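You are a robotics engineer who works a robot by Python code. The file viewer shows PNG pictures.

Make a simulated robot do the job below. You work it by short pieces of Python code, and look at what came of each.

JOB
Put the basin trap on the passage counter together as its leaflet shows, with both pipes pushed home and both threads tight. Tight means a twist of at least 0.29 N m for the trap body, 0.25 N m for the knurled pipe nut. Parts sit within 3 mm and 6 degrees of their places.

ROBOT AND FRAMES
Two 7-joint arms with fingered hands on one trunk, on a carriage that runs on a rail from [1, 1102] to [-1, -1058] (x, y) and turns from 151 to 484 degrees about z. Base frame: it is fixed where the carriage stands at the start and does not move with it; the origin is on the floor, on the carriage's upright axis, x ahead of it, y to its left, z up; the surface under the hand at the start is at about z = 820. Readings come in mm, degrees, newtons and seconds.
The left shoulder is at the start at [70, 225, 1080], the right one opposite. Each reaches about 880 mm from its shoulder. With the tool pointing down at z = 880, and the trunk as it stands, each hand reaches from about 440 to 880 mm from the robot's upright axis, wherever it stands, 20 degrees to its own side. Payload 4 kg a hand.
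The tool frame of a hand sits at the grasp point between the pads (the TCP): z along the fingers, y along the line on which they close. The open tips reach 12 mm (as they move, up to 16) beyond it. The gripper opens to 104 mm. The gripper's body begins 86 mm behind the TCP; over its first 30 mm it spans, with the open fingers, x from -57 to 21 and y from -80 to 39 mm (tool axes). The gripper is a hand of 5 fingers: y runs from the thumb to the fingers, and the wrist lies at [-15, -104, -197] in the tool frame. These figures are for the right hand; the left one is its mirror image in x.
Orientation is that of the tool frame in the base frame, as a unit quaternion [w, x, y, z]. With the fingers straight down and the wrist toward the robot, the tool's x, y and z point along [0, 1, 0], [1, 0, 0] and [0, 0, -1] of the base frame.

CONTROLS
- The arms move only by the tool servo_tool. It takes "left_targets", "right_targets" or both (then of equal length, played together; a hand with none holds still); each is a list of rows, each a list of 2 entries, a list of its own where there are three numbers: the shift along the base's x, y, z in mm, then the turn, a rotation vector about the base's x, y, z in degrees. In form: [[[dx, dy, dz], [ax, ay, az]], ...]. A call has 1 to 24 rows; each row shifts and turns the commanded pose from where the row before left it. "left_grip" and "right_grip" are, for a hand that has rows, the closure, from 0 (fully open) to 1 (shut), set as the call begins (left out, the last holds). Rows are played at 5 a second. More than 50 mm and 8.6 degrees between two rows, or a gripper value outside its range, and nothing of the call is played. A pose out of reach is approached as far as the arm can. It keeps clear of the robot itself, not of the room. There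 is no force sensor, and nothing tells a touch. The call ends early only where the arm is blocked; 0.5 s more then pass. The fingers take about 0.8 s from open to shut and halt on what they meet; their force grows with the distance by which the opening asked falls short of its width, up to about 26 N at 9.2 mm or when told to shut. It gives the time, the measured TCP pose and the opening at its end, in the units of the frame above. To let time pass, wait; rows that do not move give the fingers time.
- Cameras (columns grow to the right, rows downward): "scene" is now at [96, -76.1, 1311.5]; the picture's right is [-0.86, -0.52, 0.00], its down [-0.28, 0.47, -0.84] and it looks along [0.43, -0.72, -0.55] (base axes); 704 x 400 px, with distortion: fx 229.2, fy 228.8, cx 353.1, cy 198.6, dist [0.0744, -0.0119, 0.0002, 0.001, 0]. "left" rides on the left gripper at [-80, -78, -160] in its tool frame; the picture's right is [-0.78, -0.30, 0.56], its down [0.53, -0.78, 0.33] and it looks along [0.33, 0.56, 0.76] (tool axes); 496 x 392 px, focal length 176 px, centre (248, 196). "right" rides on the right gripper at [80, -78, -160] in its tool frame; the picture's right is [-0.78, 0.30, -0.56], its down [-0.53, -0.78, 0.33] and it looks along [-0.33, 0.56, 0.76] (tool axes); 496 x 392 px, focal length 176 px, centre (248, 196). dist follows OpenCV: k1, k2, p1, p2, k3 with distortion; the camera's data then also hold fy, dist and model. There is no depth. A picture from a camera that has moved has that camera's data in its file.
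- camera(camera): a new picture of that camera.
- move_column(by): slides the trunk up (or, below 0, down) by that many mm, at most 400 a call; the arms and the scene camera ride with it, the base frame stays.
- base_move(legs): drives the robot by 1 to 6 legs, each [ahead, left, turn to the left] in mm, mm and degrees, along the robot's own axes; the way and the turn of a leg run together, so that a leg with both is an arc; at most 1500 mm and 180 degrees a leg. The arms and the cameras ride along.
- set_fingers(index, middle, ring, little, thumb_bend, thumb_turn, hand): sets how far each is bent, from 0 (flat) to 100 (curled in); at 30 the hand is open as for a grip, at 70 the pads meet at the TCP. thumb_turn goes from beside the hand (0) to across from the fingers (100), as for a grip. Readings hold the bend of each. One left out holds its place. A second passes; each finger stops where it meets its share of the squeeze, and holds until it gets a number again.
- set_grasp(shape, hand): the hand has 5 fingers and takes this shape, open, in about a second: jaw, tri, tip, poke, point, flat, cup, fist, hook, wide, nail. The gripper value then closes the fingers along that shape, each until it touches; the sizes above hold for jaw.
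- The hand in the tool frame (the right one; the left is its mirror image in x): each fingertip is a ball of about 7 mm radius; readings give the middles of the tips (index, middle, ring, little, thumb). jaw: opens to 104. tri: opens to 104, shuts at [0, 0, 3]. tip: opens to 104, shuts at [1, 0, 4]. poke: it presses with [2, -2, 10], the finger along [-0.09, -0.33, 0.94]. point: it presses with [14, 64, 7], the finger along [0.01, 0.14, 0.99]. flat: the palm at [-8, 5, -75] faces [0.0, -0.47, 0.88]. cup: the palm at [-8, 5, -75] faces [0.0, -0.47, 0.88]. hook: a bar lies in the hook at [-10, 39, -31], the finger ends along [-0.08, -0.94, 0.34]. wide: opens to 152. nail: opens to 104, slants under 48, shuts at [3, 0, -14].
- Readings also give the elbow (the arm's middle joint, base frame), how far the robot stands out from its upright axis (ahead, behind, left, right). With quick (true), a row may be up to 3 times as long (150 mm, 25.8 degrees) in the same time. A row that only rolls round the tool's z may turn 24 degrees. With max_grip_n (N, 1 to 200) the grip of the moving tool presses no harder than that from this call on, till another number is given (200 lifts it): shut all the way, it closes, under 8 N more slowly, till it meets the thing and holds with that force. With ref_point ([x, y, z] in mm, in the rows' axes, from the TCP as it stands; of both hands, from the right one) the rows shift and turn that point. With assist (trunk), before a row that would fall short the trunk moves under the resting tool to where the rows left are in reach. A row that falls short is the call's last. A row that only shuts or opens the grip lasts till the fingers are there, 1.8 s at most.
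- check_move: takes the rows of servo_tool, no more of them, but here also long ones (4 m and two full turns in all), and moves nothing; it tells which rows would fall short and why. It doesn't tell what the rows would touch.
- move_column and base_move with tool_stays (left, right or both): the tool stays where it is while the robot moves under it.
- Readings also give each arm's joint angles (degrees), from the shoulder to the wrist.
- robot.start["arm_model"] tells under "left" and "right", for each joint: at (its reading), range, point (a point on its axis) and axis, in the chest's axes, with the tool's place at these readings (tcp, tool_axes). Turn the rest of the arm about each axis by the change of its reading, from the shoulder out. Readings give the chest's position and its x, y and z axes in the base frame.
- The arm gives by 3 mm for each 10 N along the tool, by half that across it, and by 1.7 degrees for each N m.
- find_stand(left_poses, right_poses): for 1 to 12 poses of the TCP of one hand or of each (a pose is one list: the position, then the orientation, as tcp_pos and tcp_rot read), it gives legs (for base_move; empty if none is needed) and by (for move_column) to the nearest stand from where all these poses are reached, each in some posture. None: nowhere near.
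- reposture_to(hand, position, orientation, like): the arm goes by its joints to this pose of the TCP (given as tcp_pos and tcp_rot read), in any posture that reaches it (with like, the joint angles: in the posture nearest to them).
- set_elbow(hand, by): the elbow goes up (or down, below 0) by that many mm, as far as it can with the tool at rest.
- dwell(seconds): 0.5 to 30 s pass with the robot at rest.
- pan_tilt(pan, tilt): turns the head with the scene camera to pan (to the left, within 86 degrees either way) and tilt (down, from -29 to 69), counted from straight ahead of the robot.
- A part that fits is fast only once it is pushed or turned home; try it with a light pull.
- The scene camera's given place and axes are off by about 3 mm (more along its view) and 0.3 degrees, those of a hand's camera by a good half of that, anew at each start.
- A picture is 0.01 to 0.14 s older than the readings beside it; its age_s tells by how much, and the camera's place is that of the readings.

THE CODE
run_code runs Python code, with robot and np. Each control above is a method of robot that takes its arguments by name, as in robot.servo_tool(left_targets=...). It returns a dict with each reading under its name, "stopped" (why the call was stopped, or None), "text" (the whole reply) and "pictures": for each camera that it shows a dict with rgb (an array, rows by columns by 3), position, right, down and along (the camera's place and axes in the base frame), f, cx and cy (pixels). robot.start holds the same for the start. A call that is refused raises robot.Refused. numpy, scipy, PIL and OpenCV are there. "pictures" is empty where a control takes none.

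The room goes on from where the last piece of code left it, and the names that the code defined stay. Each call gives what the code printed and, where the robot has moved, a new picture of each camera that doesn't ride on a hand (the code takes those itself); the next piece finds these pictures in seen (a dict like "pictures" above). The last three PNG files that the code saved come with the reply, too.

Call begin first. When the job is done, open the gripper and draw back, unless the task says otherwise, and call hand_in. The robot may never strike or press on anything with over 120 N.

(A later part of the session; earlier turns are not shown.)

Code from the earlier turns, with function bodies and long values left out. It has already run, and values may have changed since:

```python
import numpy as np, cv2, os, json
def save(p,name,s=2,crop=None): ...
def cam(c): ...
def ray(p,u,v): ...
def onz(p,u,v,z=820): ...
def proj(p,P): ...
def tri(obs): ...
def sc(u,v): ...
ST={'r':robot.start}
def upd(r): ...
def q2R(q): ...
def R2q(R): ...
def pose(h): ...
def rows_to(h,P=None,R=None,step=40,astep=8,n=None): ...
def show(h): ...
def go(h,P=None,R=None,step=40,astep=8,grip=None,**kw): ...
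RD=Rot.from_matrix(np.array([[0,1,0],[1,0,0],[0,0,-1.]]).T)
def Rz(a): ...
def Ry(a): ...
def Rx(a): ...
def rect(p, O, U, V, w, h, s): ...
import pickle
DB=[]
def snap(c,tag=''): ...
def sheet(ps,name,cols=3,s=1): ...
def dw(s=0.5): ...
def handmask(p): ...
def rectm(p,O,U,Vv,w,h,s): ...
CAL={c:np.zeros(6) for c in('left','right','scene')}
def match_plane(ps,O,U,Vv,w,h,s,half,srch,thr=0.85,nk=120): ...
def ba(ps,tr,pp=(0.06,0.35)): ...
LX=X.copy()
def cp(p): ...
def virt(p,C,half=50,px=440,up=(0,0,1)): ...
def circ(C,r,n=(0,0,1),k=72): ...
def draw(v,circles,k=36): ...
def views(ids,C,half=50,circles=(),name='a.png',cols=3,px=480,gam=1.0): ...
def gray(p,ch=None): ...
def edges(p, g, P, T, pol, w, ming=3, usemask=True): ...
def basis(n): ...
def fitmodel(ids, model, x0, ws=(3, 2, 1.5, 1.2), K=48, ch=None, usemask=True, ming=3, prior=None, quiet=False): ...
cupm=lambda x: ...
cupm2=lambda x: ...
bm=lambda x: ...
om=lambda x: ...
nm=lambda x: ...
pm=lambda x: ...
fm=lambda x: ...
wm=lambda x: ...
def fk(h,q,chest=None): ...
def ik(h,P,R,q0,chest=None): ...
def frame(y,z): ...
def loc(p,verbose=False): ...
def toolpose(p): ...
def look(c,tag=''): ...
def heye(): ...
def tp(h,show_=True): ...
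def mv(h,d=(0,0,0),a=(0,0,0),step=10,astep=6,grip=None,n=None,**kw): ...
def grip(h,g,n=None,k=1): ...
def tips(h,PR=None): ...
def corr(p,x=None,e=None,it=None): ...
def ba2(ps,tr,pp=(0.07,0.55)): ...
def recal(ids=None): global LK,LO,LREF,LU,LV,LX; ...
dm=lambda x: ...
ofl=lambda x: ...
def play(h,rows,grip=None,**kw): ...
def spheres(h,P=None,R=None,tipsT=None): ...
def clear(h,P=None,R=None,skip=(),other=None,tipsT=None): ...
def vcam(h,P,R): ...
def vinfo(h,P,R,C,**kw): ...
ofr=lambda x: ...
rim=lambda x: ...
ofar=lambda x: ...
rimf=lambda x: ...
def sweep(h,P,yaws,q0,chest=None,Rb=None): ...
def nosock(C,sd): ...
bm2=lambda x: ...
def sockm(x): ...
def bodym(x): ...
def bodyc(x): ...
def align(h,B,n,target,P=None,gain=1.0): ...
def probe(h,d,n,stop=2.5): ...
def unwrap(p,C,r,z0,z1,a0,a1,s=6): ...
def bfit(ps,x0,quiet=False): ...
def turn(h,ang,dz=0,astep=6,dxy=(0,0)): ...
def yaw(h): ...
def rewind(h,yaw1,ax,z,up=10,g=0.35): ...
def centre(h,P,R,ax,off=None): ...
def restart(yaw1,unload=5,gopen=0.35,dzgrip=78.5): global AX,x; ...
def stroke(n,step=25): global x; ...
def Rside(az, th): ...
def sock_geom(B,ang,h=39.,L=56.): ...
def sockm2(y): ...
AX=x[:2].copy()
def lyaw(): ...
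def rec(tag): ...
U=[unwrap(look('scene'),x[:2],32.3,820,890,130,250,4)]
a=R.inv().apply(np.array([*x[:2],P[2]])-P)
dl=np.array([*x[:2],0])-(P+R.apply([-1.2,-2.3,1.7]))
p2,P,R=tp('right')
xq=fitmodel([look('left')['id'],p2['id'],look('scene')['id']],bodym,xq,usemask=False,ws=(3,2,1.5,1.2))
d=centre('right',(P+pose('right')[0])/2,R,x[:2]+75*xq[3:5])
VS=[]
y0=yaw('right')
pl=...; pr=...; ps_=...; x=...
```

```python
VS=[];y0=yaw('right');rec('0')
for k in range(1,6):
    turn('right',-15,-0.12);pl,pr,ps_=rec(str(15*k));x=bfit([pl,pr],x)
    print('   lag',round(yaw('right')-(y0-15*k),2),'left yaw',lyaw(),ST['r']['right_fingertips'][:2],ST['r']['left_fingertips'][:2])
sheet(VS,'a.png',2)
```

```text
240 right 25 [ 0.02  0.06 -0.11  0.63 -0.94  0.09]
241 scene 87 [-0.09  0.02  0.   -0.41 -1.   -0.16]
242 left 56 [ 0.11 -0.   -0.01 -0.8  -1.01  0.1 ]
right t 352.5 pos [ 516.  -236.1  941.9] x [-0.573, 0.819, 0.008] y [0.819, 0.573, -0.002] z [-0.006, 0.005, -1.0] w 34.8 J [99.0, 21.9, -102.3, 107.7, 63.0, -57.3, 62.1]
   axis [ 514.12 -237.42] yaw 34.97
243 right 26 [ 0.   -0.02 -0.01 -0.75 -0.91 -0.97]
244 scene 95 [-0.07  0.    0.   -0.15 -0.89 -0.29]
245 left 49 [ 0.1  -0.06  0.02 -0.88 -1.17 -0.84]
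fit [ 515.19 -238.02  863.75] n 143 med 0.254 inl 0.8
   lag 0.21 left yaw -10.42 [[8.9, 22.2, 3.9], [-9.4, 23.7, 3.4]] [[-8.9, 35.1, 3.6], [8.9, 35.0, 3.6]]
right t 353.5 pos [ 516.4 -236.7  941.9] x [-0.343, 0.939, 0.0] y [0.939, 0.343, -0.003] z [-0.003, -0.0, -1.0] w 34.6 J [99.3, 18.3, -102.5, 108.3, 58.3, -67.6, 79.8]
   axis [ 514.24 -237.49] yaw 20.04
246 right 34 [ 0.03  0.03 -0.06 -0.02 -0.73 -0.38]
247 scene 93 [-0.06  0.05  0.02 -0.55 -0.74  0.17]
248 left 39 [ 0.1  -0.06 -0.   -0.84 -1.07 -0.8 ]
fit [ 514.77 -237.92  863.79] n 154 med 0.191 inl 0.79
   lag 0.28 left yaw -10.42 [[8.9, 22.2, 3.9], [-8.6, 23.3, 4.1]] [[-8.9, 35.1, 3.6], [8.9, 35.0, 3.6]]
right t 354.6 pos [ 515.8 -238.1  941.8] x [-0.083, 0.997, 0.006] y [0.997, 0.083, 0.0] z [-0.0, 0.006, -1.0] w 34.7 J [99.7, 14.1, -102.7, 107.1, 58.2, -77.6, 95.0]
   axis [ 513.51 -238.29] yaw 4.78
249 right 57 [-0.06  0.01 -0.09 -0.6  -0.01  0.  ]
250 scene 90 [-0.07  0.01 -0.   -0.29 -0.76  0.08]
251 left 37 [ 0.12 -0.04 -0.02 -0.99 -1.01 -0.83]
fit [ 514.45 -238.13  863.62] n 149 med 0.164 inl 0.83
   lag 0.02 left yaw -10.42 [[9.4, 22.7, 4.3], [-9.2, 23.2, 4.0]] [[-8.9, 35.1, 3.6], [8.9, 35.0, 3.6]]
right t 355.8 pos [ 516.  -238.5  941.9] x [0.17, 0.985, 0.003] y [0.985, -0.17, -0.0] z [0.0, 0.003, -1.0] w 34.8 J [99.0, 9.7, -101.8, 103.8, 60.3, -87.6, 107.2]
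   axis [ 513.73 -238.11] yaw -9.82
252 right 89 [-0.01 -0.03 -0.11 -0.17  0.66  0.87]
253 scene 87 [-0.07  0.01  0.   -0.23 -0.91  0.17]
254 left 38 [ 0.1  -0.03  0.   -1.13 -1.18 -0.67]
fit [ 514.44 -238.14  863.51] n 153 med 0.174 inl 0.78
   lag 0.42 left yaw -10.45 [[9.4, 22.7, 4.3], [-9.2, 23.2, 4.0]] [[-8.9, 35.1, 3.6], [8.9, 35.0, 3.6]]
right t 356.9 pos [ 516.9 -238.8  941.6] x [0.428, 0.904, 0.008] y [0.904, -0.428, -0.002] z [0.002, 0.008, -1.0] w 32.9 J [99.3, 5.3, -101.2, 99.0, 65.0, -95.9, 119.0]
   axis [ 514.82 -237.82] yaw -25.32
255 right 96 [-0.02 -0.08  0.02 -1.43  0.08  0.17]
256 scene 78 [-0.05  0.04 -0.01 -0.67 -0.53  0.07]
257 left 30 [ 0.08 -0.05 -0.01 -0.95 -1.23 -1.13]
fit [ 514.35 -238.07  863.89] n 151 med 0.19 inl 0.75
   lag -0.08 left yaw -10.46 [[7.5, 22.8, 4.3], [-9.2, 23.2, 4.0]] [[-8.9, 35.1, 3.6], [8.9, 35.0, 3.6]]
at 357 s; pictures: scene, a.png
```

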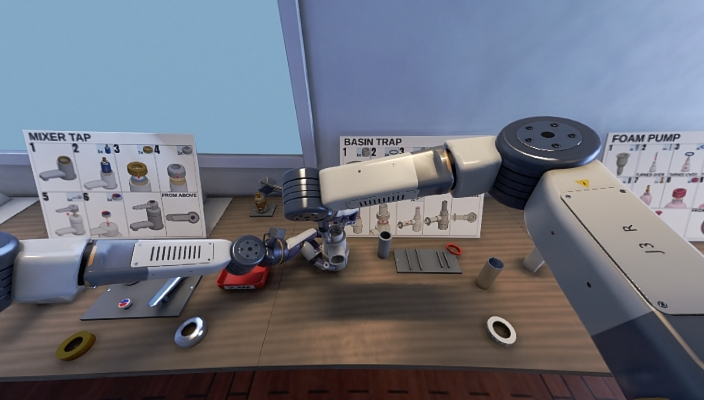

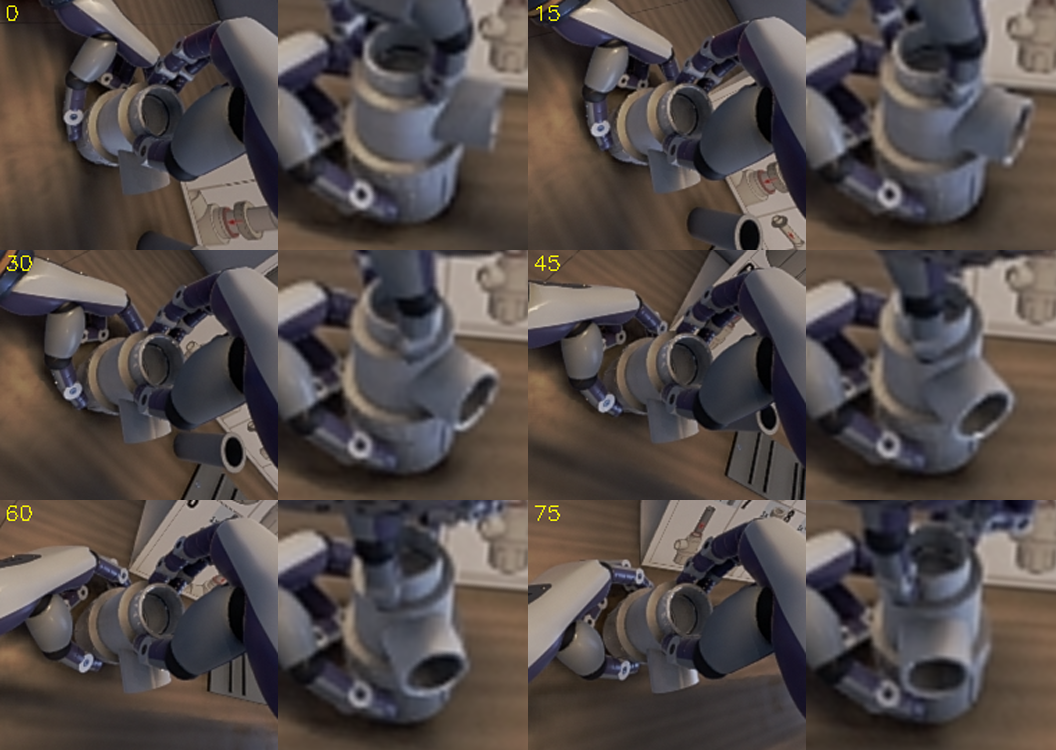

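```python
sc_=[p for p in DB[223:] if p['cam']=='scene'];lf=[p for p in DB[223:] if p['cam']=='left']
def enh(im,g=.6):
    im=im.astype(np.float32);lo,hi=np.percentile(im,[2,97]);return (255*np.clip((im-lo)/(hi-lo),0,1)**g).astype(np.uint8)
sheet([enh(virt(p,[514.5,-238,845],45,360)['rgb'],.9) for p in sc_],'a.png',4)
sheet([enh(virt(p,[500,-215,860],45,360)['rgb'],.7) for p in lf],'b.png',4)
```

```text
at 357 s; pictures: a.png, b.png
```

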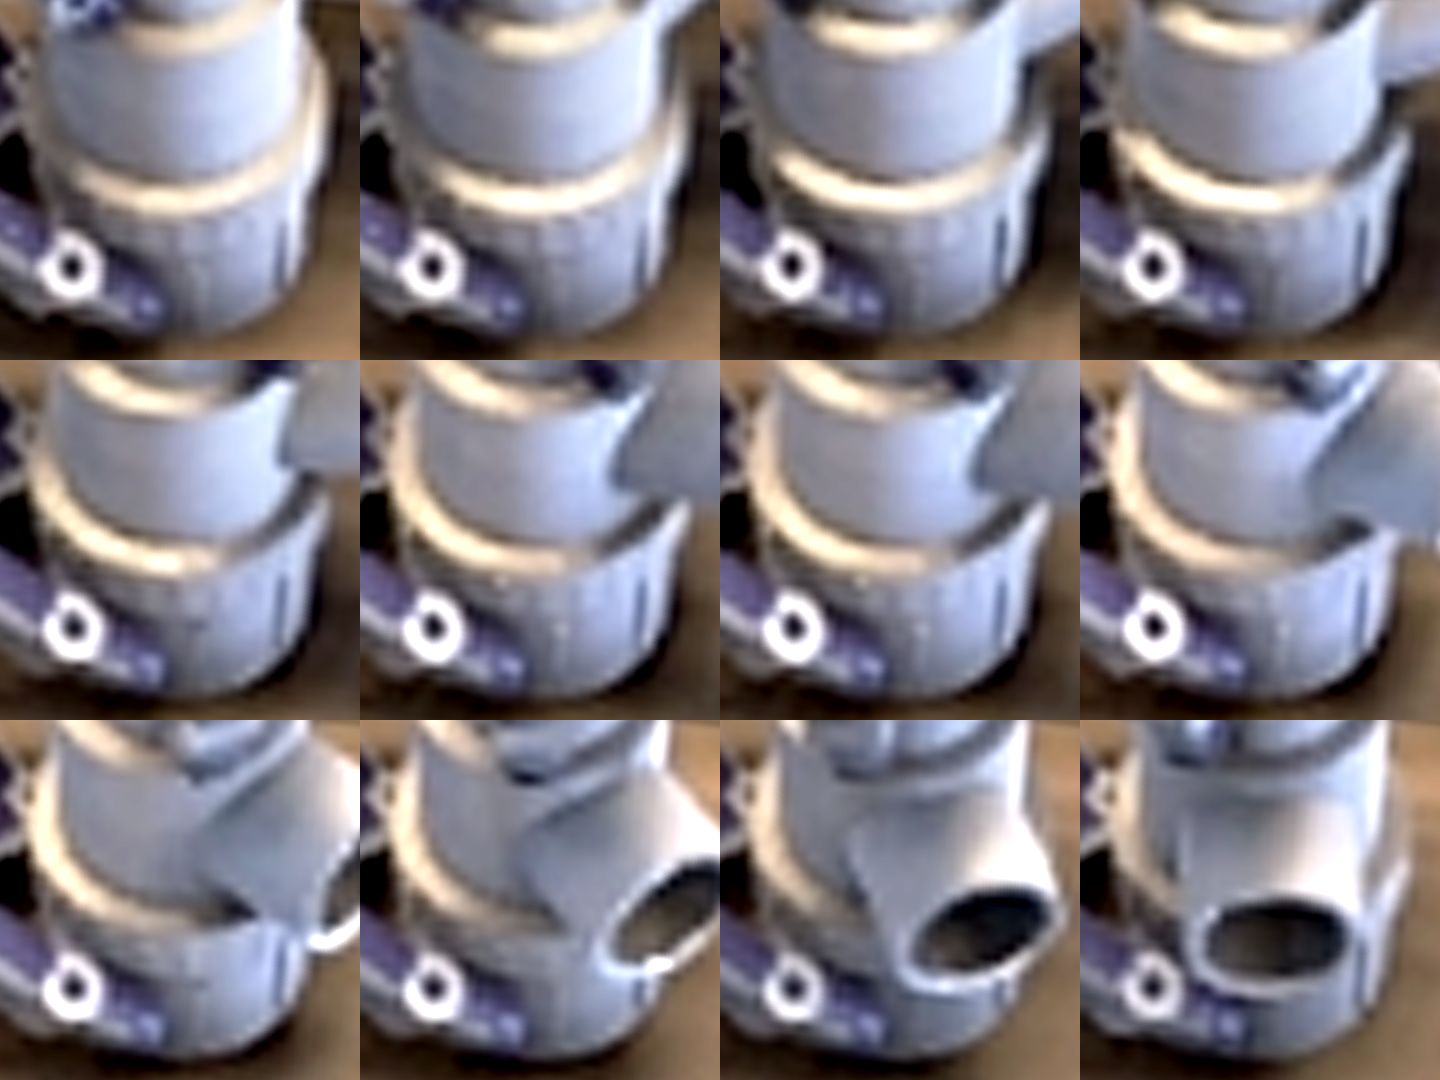

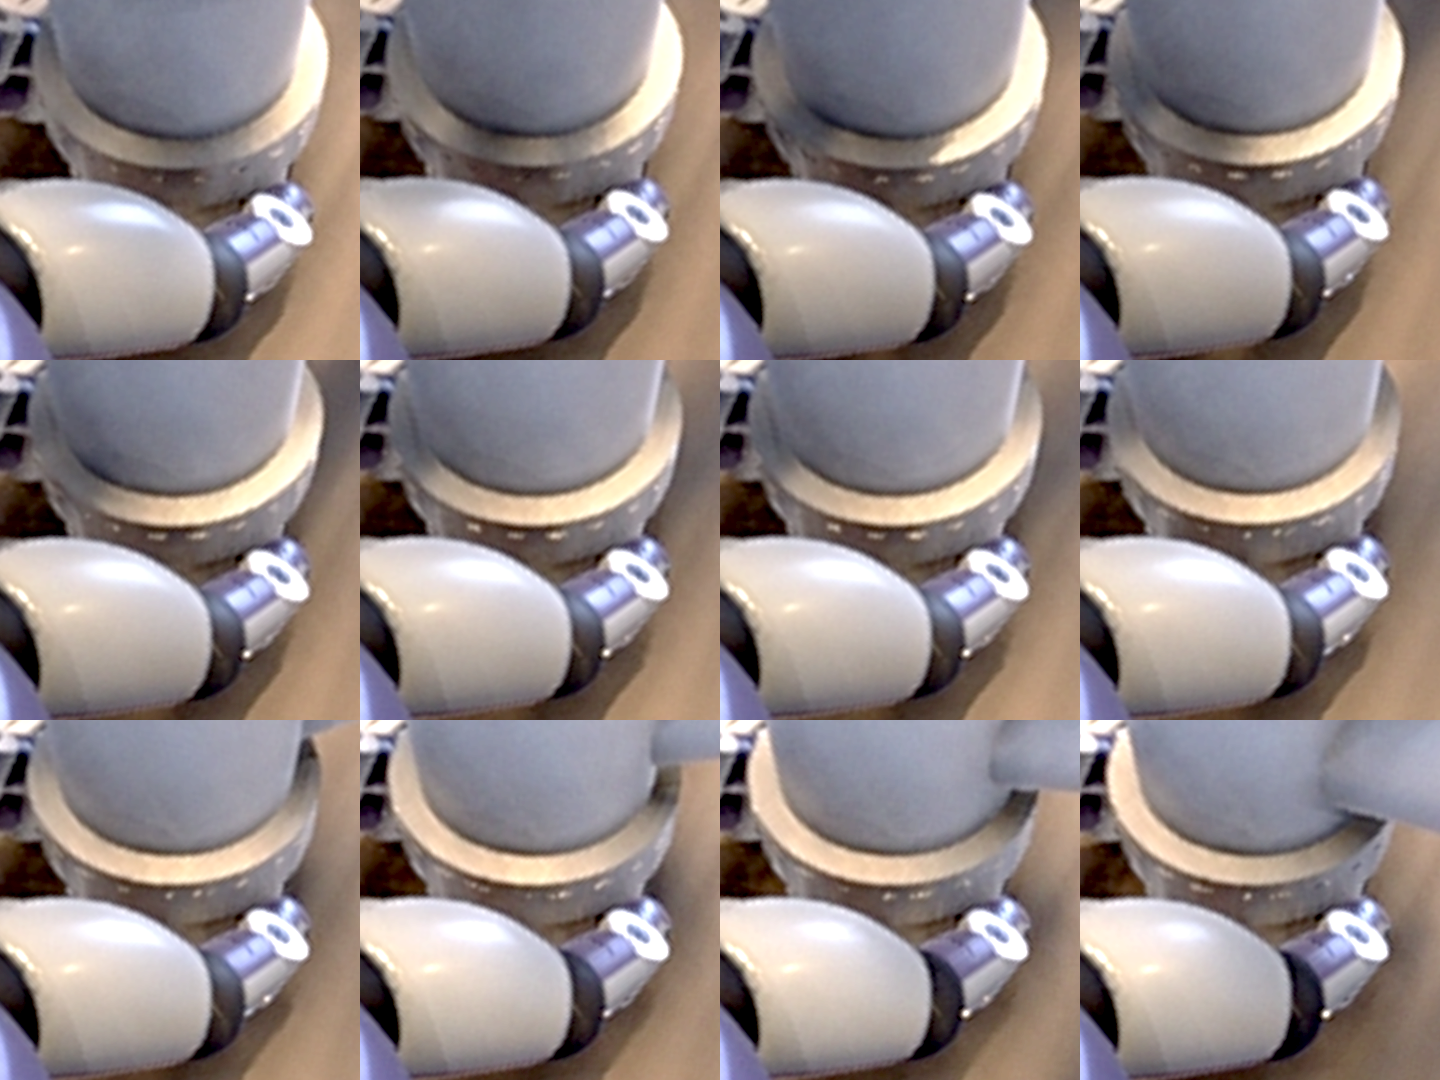

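```python
def ratchet(back):
    global x,xq
    grip('left',0.19,k=4)
    mv('right',[0,0,2.0])
    turn('right',back,0)
    mv('right',[0,0,-1.5])
    grip('right',0.40,k=4)
    xq=fitmodel([look(c)['id'] for c in('left','right','scene')],bodym,[*x,0.,0.],usemask=False,ws=(4,3,2,1.5,1.2));x=xq[:3]
    P,R=pose('left');dl=np.array([*x[:2],0])-(P+R.apply([-1.2,-2.3,1.7]));dl[2]=0;print('left shift',dl)
    if np.linalg.norm(dl)>1: mv('left',dl)
    grip('left',0.28,k=2);grip('left',1.0,20);dw(1.0)
    p2,P,R=tp('right');xq=fitmodel([look('left')['id'],p2['id'],look('scene')['id']],bodym,xq,usemask=False,ws=(3,2,1.5,1.2));x=xq[:3]
    d=centre('right',(P+pose('right')[0])/2,R,x[:2]+75*xq[3:5]);d[2]=x[2]+79.5-(P[2]+pose('right')[0][2])/2;print('centre',d)
    mv('right',d)
    grip('right',0.48);grip('right',1.0,12);dw(1.0)
def steps(n,st=15,dz=-0.12):
    global VS,x
    VS=[];y0=yaw('right');rec('0')
    for k in range(1,n+1):
        turn('right',-st,dz);pl,pr,ps_=rec(str(st*k));x=bfit([pl,pr],x)
        print('   lag',round(yaw('right')-(y0-st*k),2),'left yaw',lyaw(),ST['r']['right_fingertips'][:2],ST['r']['left_fingertips'][:2])
    sheet(VS,'a.png',2)
_loc=loc
def look(c,tag=''):
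    p=snap(c,tag);loc(p,False);return p
ratchet(148)
steps(5)
```

```text
left w 84.3 [37.0, 37.0, 95.0, 96.0, 38.0, 98.0] [[-9.4, 48.4, 3.5], [9.3, 49.1, 4.3], [25.1, -8.1, -55.8], [35.6, -7.6, -61.6], [0.0, -48.7, 2.9]]
right t 359.6 pos [ 516.1 -237.8  942.7] x [0.425, 0.905, 0.006] y [0.905, -0.425, -0.006] z [-0.003, 0.008, -1.0] w 34.8 J [99.3, 5.3, -101.1, 98.9, 65.2, -95.9, 118.8]
right t 365.8 pos [ 513.5 -233.3  943.4] x [-0.839, -0.545, -0.001] y [-0.545, 0.839, -0.002] z [0.002, -0.001, -1.0] w 34.7 J [84.8, 14.8, -85.1, 74.6, 117.8, -76.2, -67.2]
   axis [ 514.75 -235.23] yaw 122.99
right t 366.5 pos [ 513.1 -235.6  941.5] x [-0.84, -0.543, -0.001] y [-0.543, 0.84, -0.004] z [0.003, -0.003, -1.0] w 34.7 J [84.7, 14.8, -85.2, 74.6, 117.7, -76.1, -67.2]
right w 64.4 [45.0, 46.0, 95.0, 96.0, 45.0, 100.0] [[9.0, 39.1, 4.2], [-8.9, 38.3, 4.1], [-24.5, -6.4, -55.1], [-37.0, -7.9, -62.4], [-0.3, -39.8, 3.5]]
fit [ 514.26 -236.81  863.27    0.01   -0.01] n 199 med 0.199 inl 0.83
left shift [ 2.3  -0.18  0.  ]
left t 368.8 pos [ 516.9 -235.3  843.7] x [0.098, 0.567, -0.818] y [0.984, -0.18, -0.007] z [-0.151, -0.804, -0.575] w 84.3 J [79.0, 49.7, -114.5, 105.2, 138.6, 3.7, 3.3]
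left w 75.5 [41.0, 41.0, 95.0, 96.0, 42.0, 99.0] [[-9.5, 44.1, 4.1], [8.2, 44.9, 3.5], [25.1, -7.7, -55.2], [35.6, -7.6, -61.6], [0.9, -45.0, 2.6]]
left w 58.7 [46.0, 47.0, 97.0, 98.0, 49.0, 100.0] [[-9.6, 37.8, 4.0], [7.4, 37.9, 3.5], [25.3, -6.7, -57.8], [36.2, -7.9, -65.2], [0.8, -35.5, 2.9]]
 cam-tool [ 512.86 -234.25  942.69] read [ 513.1 -235.6  941.3] drot [ 0.12 -0.01  0.08]
fit [ 518.99 -235.9   864.     -0.01   -0.  ] n 185 med 0.171 inl 0.78
centre [4.2  0.82 1.5 ]
right t 372.7 pos [ 516.1 -233.9  943.3] x [-0.84, -0.543, 0.001] y [-0.543, 0.84, -0.004] z [0.001, -0.004, -1.0] w 64.4 J [84.8, 14.4, -85.0, 73.6, 117.8, -76.5, -67.6]
right w 54.1 [49.0, 49.0, 95.0, 96.0, 50.0, 100.0] [[9.5, 35.2, 3.8], [-9.0, 33.6, 4.5], [-24.5, -6.4, -55.1], [-37.7, -8.9, -62.0], [0.1, -34.2, 2.9]]
right w 34.8 [59.0, 58.0, 96.0, 97.0, 55.0, 100.0] [[8.1, 21.1, 4.4], [-8.9, 22.7, 4.6], [-24.8, -7.2, -56.8], [-35.9, -8.2, -63.5], [0.4, -29.5, 3.2]]
right t 377.2 pos [ 515.7 -234.   943.1] x [-0.952, -0.306, -0.001] y [-0.306, 0.952, -0.006] z [0.003, -0.006, -1.0] w 35.0 J [86.0, 18.7, -87.4, 81.2, 113.9, -65.9, -51.4]
   axis [ 516.4  -236.19] yaw 107.83
fit [ 519.15 -236.24  864.05] n 119 med 0.29 inl 0.61
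   lag -0.05 left yaw -10.68 [[8.1, 21.1, 4.4], [-7.4, 23.3, 3.7]] [[-9.6, 37.8, 4.0], [8.4, 36.4, 4.2]]
right t 378.4 pos [ 517.9 -234.   942. ] x [-0.998, -0.056, 0.0] y [-0.056, 0.998, -0.006] z [0.0, -0.006, -1.0] w 34.3 J [87.6, 22.2, -89.9, 88.4, 106.7, -57.0, -32.7]
   axis [ 518.03 -236.3 ] yaw 93.21
fit [ 519.2  -237.63  863.7 ] n 132 med 0.275 inl 0.7
   lag 0.33 left yaw -10.68 [[8.1, 21.1, 4.4], [-9.0, 22.2, 4.2]] [[-9.6, 37.8, 4.0], [8.4, 36.4, 4.2]]
right t 379.5 pos [ 517.6 -234.6  943.9] x [-0.978, 0.207, 0.004] y [0.207, 0.978, -0.002] z [-0.004, -0.002, -1.0] w 32.8 J [90.4, 24.3, -93.8, 95.0, 96.1, -50.0, -9.8]
   axis [ 517.12 -236.85] yaw 78.07
fit [ 518.85 -236.83  863.48] n 151 med 0.253 inl 0.63
   lag 0.18 left yaw -10.68 [[8.1, 21.1, 4.4], [-9.0, 22.2, 4.2]] [[-9.6, 37.8, 4.0], [8.4, 36.4, 4.2]]
right t 380.5 pos [ 518.8 -234.6  942.4] x [-0.893, 0.449, 0.005] y [0.449, 0.893, -0.003] z [-0.006, -0.001, -1.0] w 33.8 J [96.3, 24.5, -100.0, 100.4, 85.0, -45.9, 16.2]
   axis [ 517.77 -236.65] yaw 63.29
fit [ 519.2  -237.49  863.64] n 157 med 0.285 inl 0.61
   lag 0.41 left yaw -10.71 [[9.1, 20.1, 4.3], [-9.0, 22.2, 4.2]] [[-9.6, 37.8, 4.0], [8.4, 36.4, 4.2]]
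right t 381.6 pos [ 520.1 -235.7  941.8] x [-0.746, 0.666, 0.002] y [0.666, 0.746, -0.007] z [-0.006, -0.004, -1.0] w 32.8 J [97.9, 23.5, -101.5, 104.3, 71.6, -50.2, 41.6]
   axis [ 518.57 -237.42] yaw 48.27
fit [ 518.01 -238.93  865.11] n 156 med 0.306 inl 0.6
   lag 0.39 left yaw -10.9 [[9.1, 20.1, 4.3], [-9.0, 22.2, 4.2]] [[-9.6, 37.8, 4.0], [8.4, 36.4, 4.2]]
at 382 s; pictures: scene, a.png
```

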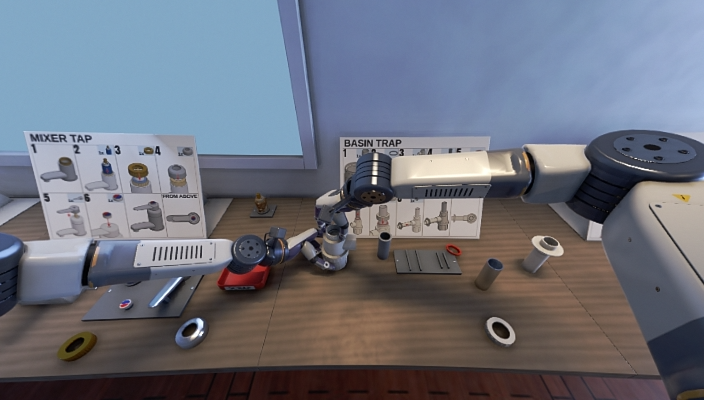

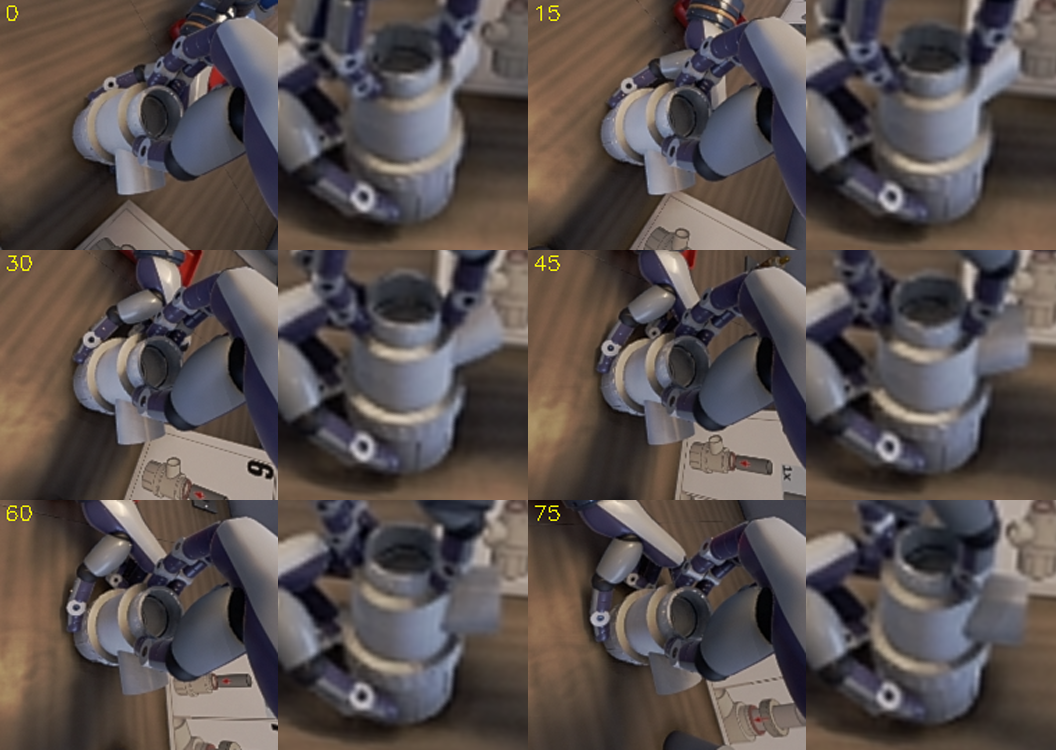

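```python
def sockang(ps,B,a0):
    def m(y):
        C,d=sock_geom(B,y[0]);return [(C,20.,d,0,None,lambda P,p:((P-C)@(p['position']-C))>0.1*20*np.linalg.norm(p['position']-C))]
    return fitmodel([p['id'] for p in ps],m,[a0],usemask=False,ws=(3,2,1.5),quiet=True)[0]
def jl(h): 
    P_,M_,_,_=fk(h,ST['r'][h+'_joint angles']);return round(np.degrees(np.arctan2(M_[1,1],M_[0,1])),2)
VS=[];y0=yaw('right');pl,pr,ps_=rec('0');print(lyaw(),jl('left'),jl('right'))
for k in range(1,6):
    turn('right',-5,0);pl,pr,ps_=rec(str(5*k))
    print('   lag',round(yaw('right')-(y0-5*k),2),'left yaw',lyaw(),jl('left'),jl('right')+5*k,ST['r']['right_fingertips'],ST['r']['left_fingertips'][:2])
sheet(VS,'a.png',2)
```

```text
-10.9 -10.81 48.41
right t 382.3 pos [ 519.9 -234.6  943. ] x [-0.688, 0.726, 0.007] y [0.726, 0.688, -0.005] z [-0.008, 0.001, -1.0] w 32.9 J [98.0, 23.0, -101.5, 105.4, 67.8, -52.7, 49.2]
   axis [ 518.23 -236.18] yaw 43.48
   lag 0.21 left yaw -10.9 -10.9 48.48 [[9.1, 20.1, 4.3], [-9.0, 22.2, 4.2], [-24.8, -4.4, -66.1], [-36.5, -5.3, -69.4], [-2.1, -29.0, 2.1]] [[-9.6, 37.8, 4.0], [8.4, 36.4, 4.2]]
right t 382.9 pos [ 520.  -235.1  942.2] x [-0.623, 0.782, 0.005] y [0.782, 0.623, -0.003] z [-0.005, 0.003, -1.0] w 32.8 J [98.8, 22.1, -102.4, 106.1, 65.1, -54.6, 56.4]
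   axis [ 518.2  -236.53] yaw 38.56
   lag 0.29 left yaw -11.04 -11.05 48.76 [[9.1, 20.1, 4.3], [-9.0, 22.2, 4.2], [-24.8, -4.4, -66.1], [-36.5, -5.3, -69.4], [-2.1, -29.0, 2.1]] [[-9.6, 37.8, 4.0], [8.4, 36.4, 4.2]]
right t 383.5 pos [ 520.6 -234.9  941.9] x [-0.552, 0.834, 0.007] y [0.834, 0.552, -0.004] z [-0.007, 0.004, -1.0] w 32.8 J [98.8, 21.3, -102.1, 106.8, 62.6, -58.0, 63.1]
   axis [ 518.68 -236.17] yaw 33.54
   lag 0.27 left yaw -10.93 -10.9 48.64 [[8.8, 18.2, 3.7], [-9.0, 22.2, 4.2], [-24.8, -4.4, -66.1], [-36.5, -5.3, -69.4], [1.7, -28.5, 2.9]] [[-8.1, 38.0, 3.8], [8.4, 36.4, 4.2]]
right t 384.2 pos [ 521.2 -236.3  942.1] x [-0.469, 0.883, 0.006] y [0.883, 0.469, -0.006] z [-0.008, 0.002, -1.0] w 31.3 J [98.8, 20.1, -101.9, 107.0, 60.8, -61.9, 69.5]
   axis [ 519.17 -237.38] yaw 27.99
   lag -0.28 left yaw -10.82 -10.67 48.129999999999995 [[8.2, 15.9, 3.8], [-9.0, 22.2, 4.2], [-24.8, -4.4, -66.1], [-36.5, -5.3, -69.4], [5.7, -26.4, 3.2]] [[-8.1, 38.0, 3.8], [9.0, 36.0, 4.5]]
right t 385.0 pos [ 519.1 -236.   944.1] x [-0.392, 0.92, 0.001] y [0.92, 0.392, -0.003] z [-0.003, -0.001, -1.0] w 31.7 J [98.8, 18.7, -101.8, 107.2, 59.4, -65.8, 75.4]
   axis [ 516.98 -236.9 ] yaw 23.1
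   lag -0.17 left yaw -10.78 -10.66 48.04 [[8.2, 15.9, 3.8], [-9.0, 22.2, 4.2], [-24.8, -4.4, -66.1], [-36.5, -5.3, -69.4], [2.3, -27.0, 3.1]] [[-8.1, 38.0, 3.8], [9.0, 36.0, 4.5]]
at 385 s; pictures: scene, a.png
```

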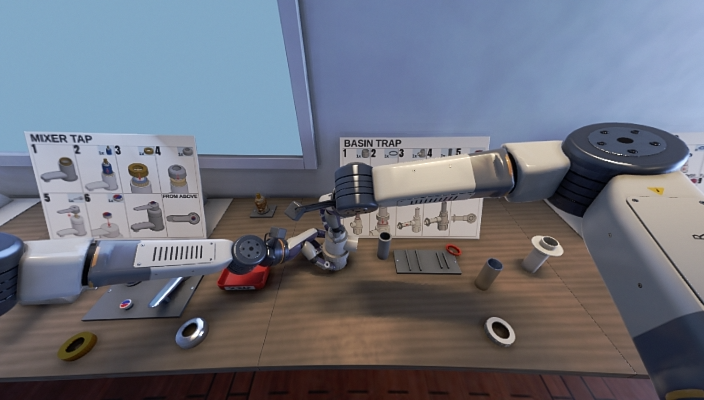

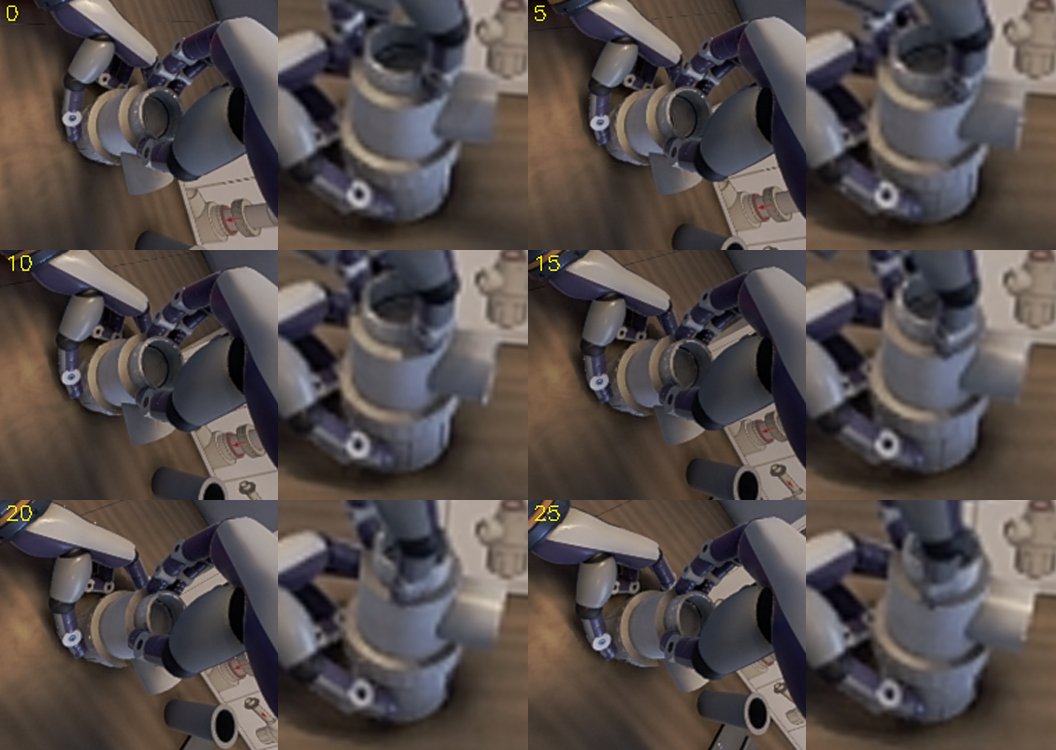

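```python
grip('right',0.30,k=4);dw(1)
print('left yaw',lyaw(),jl('left'),'right',yaw('right'),jl('right'))
mv('right',[0,0,12])
pl,pr,ps_=look('left'),look('right'),look('scene')
xq=fitmodel([p['id'] for p in(pl,pr,ps_)],bodym,[518,-237,863.3,0.,0.],usemask=False,ws=(4,3,2,1.5,1.2));x=xq[:3]
a=sockang([pl,pr,ps_],x,-92);print(a);C,d=sock_geom(x,a)
sheet([draw(virt(k,[*x[:2],890],85,500),bodyc(xq)+[(C,20,d)]) for k in(pl,ps_,pr)],'a.png',3)
print(ST['r']['left_fingertips']);show('left')
```

```text
right w 72.7 [42.0, 42.0, 95.0, 96.0, 42.0, 99.0] [[8.2, 44.0, 4.4], [-8.7, 44.4, 4.4], [-25.1, -7.8, -56.3], [-37.5, -8.1, -61.6], [-0.1, -44.0, 3.3]]
left yaw -10.39 -10.32 right 22.84262000090583 22.94
right t 388.6 pos [ 521.1 -236.6  954.1] x [-0.388, 0.922, 0.002] y [0.922, 0.388, -0.004] z [-0.004, 0.001, -1.0] w 72.7 J [99.7, 19.0, -100.9, 107.3, 60.8, -66.4, 74.6]
fit [ 518.08 -235.25  862.5     0.     -0.  ] n 243 med 0.188 inl 0.75
-91.83276826932077
[[-7.9, 37.2, 4.8], [8.6, 35.5, 2.6], [24.7, -4.1, -64.3], [36.9, -6.1, -70.9], [1.5, -36.6, 3.0]]
left t 388.6 pos [ 517.7 -234.9  845.1] x [0.1, 0.567, -0.817] y [0.984, -0.18, -0.005] z [-0.15, -0.804, -0.576] w 56.5 J [80.8, 49.7, -115.7, 105.9, 139.3, 4.0, 3.5]
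at 389 s; pictures: scene, a.png
```

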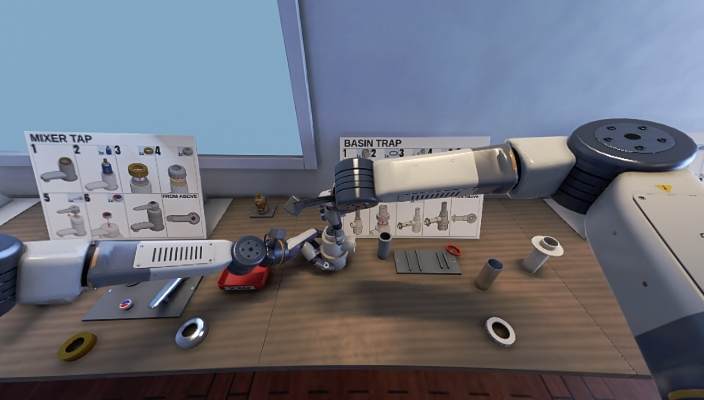

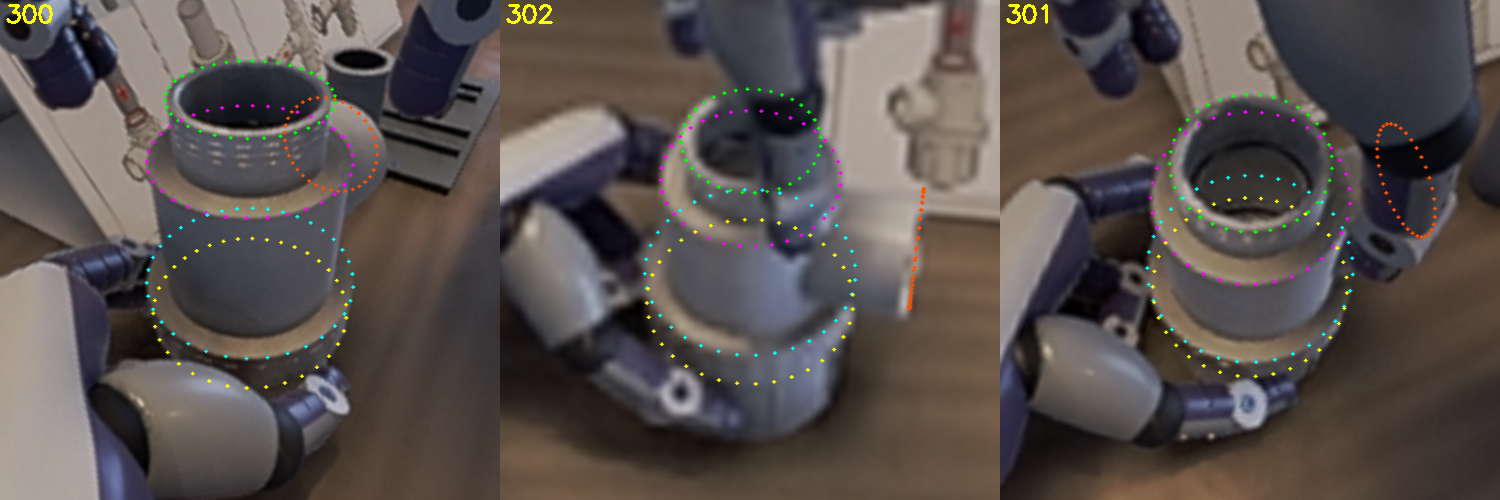

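```python
for a in(20,10,0,-10,-20): print(a,clear('right',[*x[:2],921],Rz(a)*RD,skip=('cup',)))
Rg=Rz(10)*RD;Pg=np.array([*x[:2],0])-Rg.apply([0,-2,0])*[1,1,0]
grip('right',0.22,k=2)
go('right',[Pg[0],Pg[1],950],Rg)
go('right',[Pg[0],Pg[1],922],Rg,step=8)
p2,P,R=tp('right');d=centre('right',(P+pose('right')[0])/2,R,x[:2],np.array([0,-2,0]));print(d);mv('right',d)
grip('left',1.0,26)
grip('right',0.36);grip('right',1.0,24);dw(1.5)
VS=[];y0=yaw('right');j0=jl('right');pl,pr,ps_=rec('0');print(lyaw(),jl('left'),jl('right'),ST['r']['right_fingertips'])
L0=(lyaw(),jl('left'));PL=[ps_]
for k in range(1,5):
    turn('right',-3,0);pl,pr,ps_=rec(str(3*k));PL.append(ps_)
    print('   lag',round(yaw('right')-(y0-3*k),2),round(jl('right')-j0+3*k,2),'left give',round(lyaw()-L0[0],2),round(jl('left')-L0[1],2),ST['r']['right_fingertips'],ST['r']['left_fingertips'][:2])
sheet(VS,'a.png',2)
```

```text
20 {'hand': 16, 'leaflet': 60, 'table': 89, 'dip': 98}
10 {'hand': 22, 'leaflet': 61, 'table': 89, 'dip': 95}
0 {'hand': 20, 'leaflet': 65, 'table': 89, 'dip': 93}
-10 {'hand': 15, 'leaflet': 65, 'dip': 83, 'table': 89}
-20 {'hand': 17, 'leaflet': 66, 'dip': 73, 'table': 89}
right w 80.1 [39.0, 39.0, 95.0, 96.0, 39.0, 99.0] [[8.3, 47.2, 4.2], [-7.9, 46.3, 4.4], [-25.1, -7.8, -56.3], [-36.7, -8.8, -60.6], [-0.8, -47.7, 2.8]]
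right t 390.2 pos [ 520.4 -234.8  950.6] x [-0.173, 0.985, 0.007] y [0.985, 0.173, -0.004] z [-0.005, 0.007, -1.0] w 80.1 J [99.2, 15.4, -100.6, 106.5, 58.9, -75.4, 88.1]
right t 391.5 pos [ 518.3 -234.1  922.1] x [-0.173, 0.985, -0.004] y [0.985, 0.173, 0.001] z [0.002, -0.004, -1.0] w 80.2 J [96.4, 14.7, -102.7, 106.4, 54.7, -74.8, 89.9]
 cam-tool [ 519.34 -233.68  921.98] read [ 518.3 -234.1  922.1] drot [-0.09 -0.1   0.09]
[ 1.23 -1.01  0.  ]
right t 392.0 pos [ 520.  -234.4  922.9] x [-0.173, 0.985, -0.006] y [0.985, 0.173, 0.002] z [0.003, -0.005, -1.0] w 80.2 J [96.4, 14.8, -102.7, 106.4, 54.8, -74.7, 89.7]
left w 54.7 [47.0, 49.0, 100.0, 100.0, 52.0, 100.0] [[-10.0, 36.6, 3.8], [9.1, 34.3, 2.9], [24.7, -4.1, -64.3], [36.9, -6.1, -70.9], [0.4, -35.9, 2.7]]
right w 66.1 [45.0, 45.0, 95.0, 96.0, 44.0, 99.0] [[9.5, 39.6, 4.1], [-9.0, 40.2, 4.5], [-25.6, -7.2, -54.6], [-36.9, -8.3, -61.6], [0.1, -40.8, 2.5]]
right w 45.5 [52.0, 52.0, 99.0, 99.0, 55.0, 100.0] [[9.8, 29.7, 4.0], [-8.5, 30.5, 3.9], [-24.4, -7.1, -60.9], [-35.6, -7.3, -65.4], [-0.4, -34.3, 2.5]]
-10.39 -10.23 10.03 [[9.8, 29.7, 4.0], [-8.5, 30.5, 3.9], [-24.7, -4.8, -65.7], [-37.0, -5.7, -70.7], [-0.4, -34.3, 2.5]]
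right t 397.5 pos [ 519.9 -234.4  922.8] x [-0.126, 0.992, -0.005] y [0.992, 0.126, 0.004] z [0.005, -0.004, -1.0] w 44.6 J [96.3, 14.2, -102.5, 106.1, 54.7, -76.7, 92.3]
   axis [ 517.62 -234.69] yaw 7.22
   lag 0.24 0.24 left give -0.25 -0.19 [[9.8, 29.7, 4.0], [-8.5, 30.5, 3.9], [-24.7, -4.8, -65.7], [-37.0, -5.7, -70.7], [-1.0, -34.4, 3.2]] [[-8.3, 37.4, 3.9], [9.0, 35.9, 3.0]]
right t 398.2 pos [ 520.2 -234.2  922.8] x [-0.081, 0.997, -0.002] y [0.997, 0.081, 0.004] z [0.004, -0.001, -1.0] w 44.0 J [96.1, 13.3, -102.3, 105.6, 54.8, -78.6, 94.6]
   axis [ 517.91 -234.39] yaw 4.62
   lag 0.64 0.67 left give -0.32 -0.43 [[9.8, 29.7, 4.0], [-8.5, 30.5, 3.9], [-24.7, -4.8, -65.7], [-37.0, -5.7, -70.7], [-3.7, -34.3, 3.0]] [[-8.7, 36.9, 3.7], [9.0, 35.9, 3.0]]
right t 398.9 pos [ 520.  -234.6  922.8] x [-0.031, 1.0, -0.004] y [1.0, 0.031, 0.004] z [0.004, -0.004, -1.0] w 43.7 J [95.9, 12.6, -102.1, 105.3, 54.9, -80.6, 97.1]
   axis [ 517.7  -234.67] yaw 1.78
   lag 0.81 0.88 left give -0.66 -0.58 [[9.7, 29.5, 4.4], [-8.5, 30.5, 3.9], [-24.6, -3.8, -66.4], [-37.5, -5.3, -71.3], [-3.7, -34.3, 3.0]] [[-8.7, 36.9, 3.7], [9.0, 35.9, 3.0]]
right t 399.8 pos [ 520.  -234.8  922.9] x [0.016, 1.0, -0.011] y [1.0, -0.016, 0.003] z [0.003, -0.011, -1.0] w 43.3 J [95.8, 11.6, -101.9, 104.5, 55.4, -82.8, 99.1]
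   axis [ 517.7  -234.76] yaw -0.89
   lag 1.13 1.1 left give -1.02 -0.99 [[9.7, 28.9, 3.9], [-8.5, 30.5, 3.9], [-24.6, -3.8, -66.4], [-37.5, -5.3, -71.3], [-3.2, -35.1, 3.2]] [[-8.7, 36.9, 3.7], [8.3, 35.8, 3.5]]
at 400 s; pictures: scene, a.png
```

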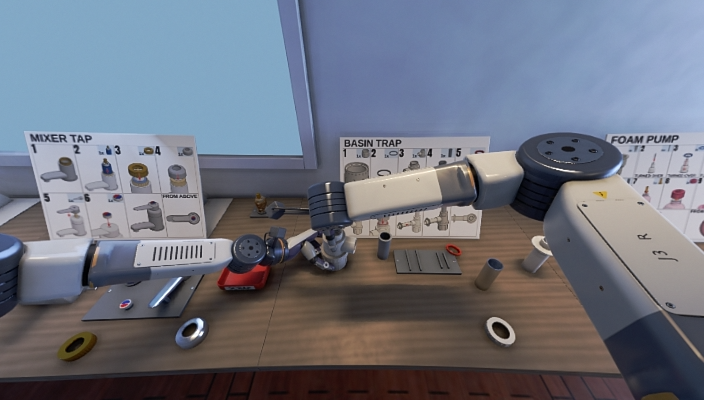

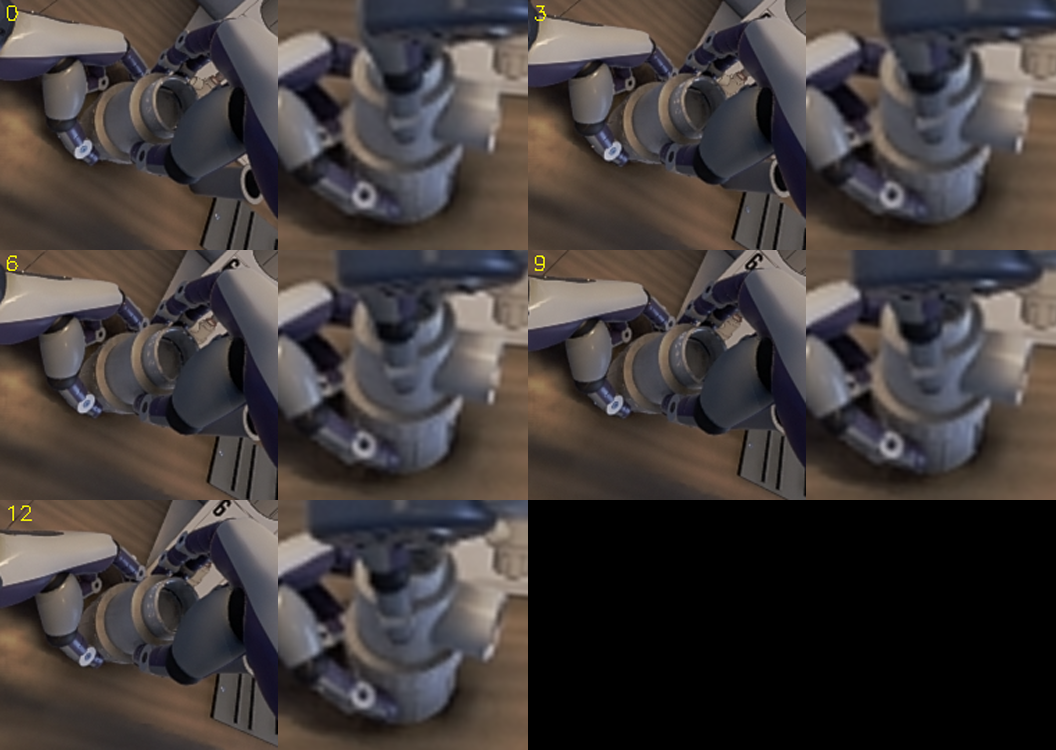

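```python
dw(0.5);print(lyaw(),yaw('right'))
grip('right',0.22,k=4);dw(0.5);print(lyaw(),jl('left'),yaw('right'),jl('right'))
mv('right',[0,0,45],step=10)
pl,pr,ps_=look('left'),look('right'),look('scene')
xq=fitmodel([p['id'] for p in(pl,pr,ps_)],bodym,[518,-235,862.5,0.,0.],usemask=False,ws=(4,3,2,1.5,1.2));x=xq[:3]
a=sockang([pl,pr,ps_],x,-100);print(a);C,d=sock_geom(x,a)
sheet([draw(virt(k,[*x[:2],890],85,500),bodyc(xq)+[(C,20,d)]) for k in(pl,ps_,pr)],'a.png',3)
pickle.dump(dict(DB=DB,CAL=CAL,LX=LX),open('db.pkl','wb'))
```

```text
-11.26 -0.8898576177842328
right w 79.6 [39.0, 39.0, 95.0, 96.0, 40.0, 99.0] [[8.0, 47.3, 4.2], [-8.7, 48.4, 3.9], [-24.7, -7.4, -56.1], [-37.0, -8.4, -62.5], [-0.2, -48.5, 3.0]]
-10.42 -10.28 -1.782443956127935 -1.71
right t 404.0 pos [ 519.5 -235.5  967.5] x [0.031, 0.999, -0.008] y [1.0, -0.031, 0.003] z [0.003, -0.009, -1.0] w 79.6 J [99.2, 12.0, -97.5, 104.5, 60.2, -86.3, 96.8]
fit [ 518.55 -234.94  862.8     0.01   -0.  ] n 237 med 0.18 inl 0.77
-98.13289801983596
at 404 s; pictures: scene, a.png
```

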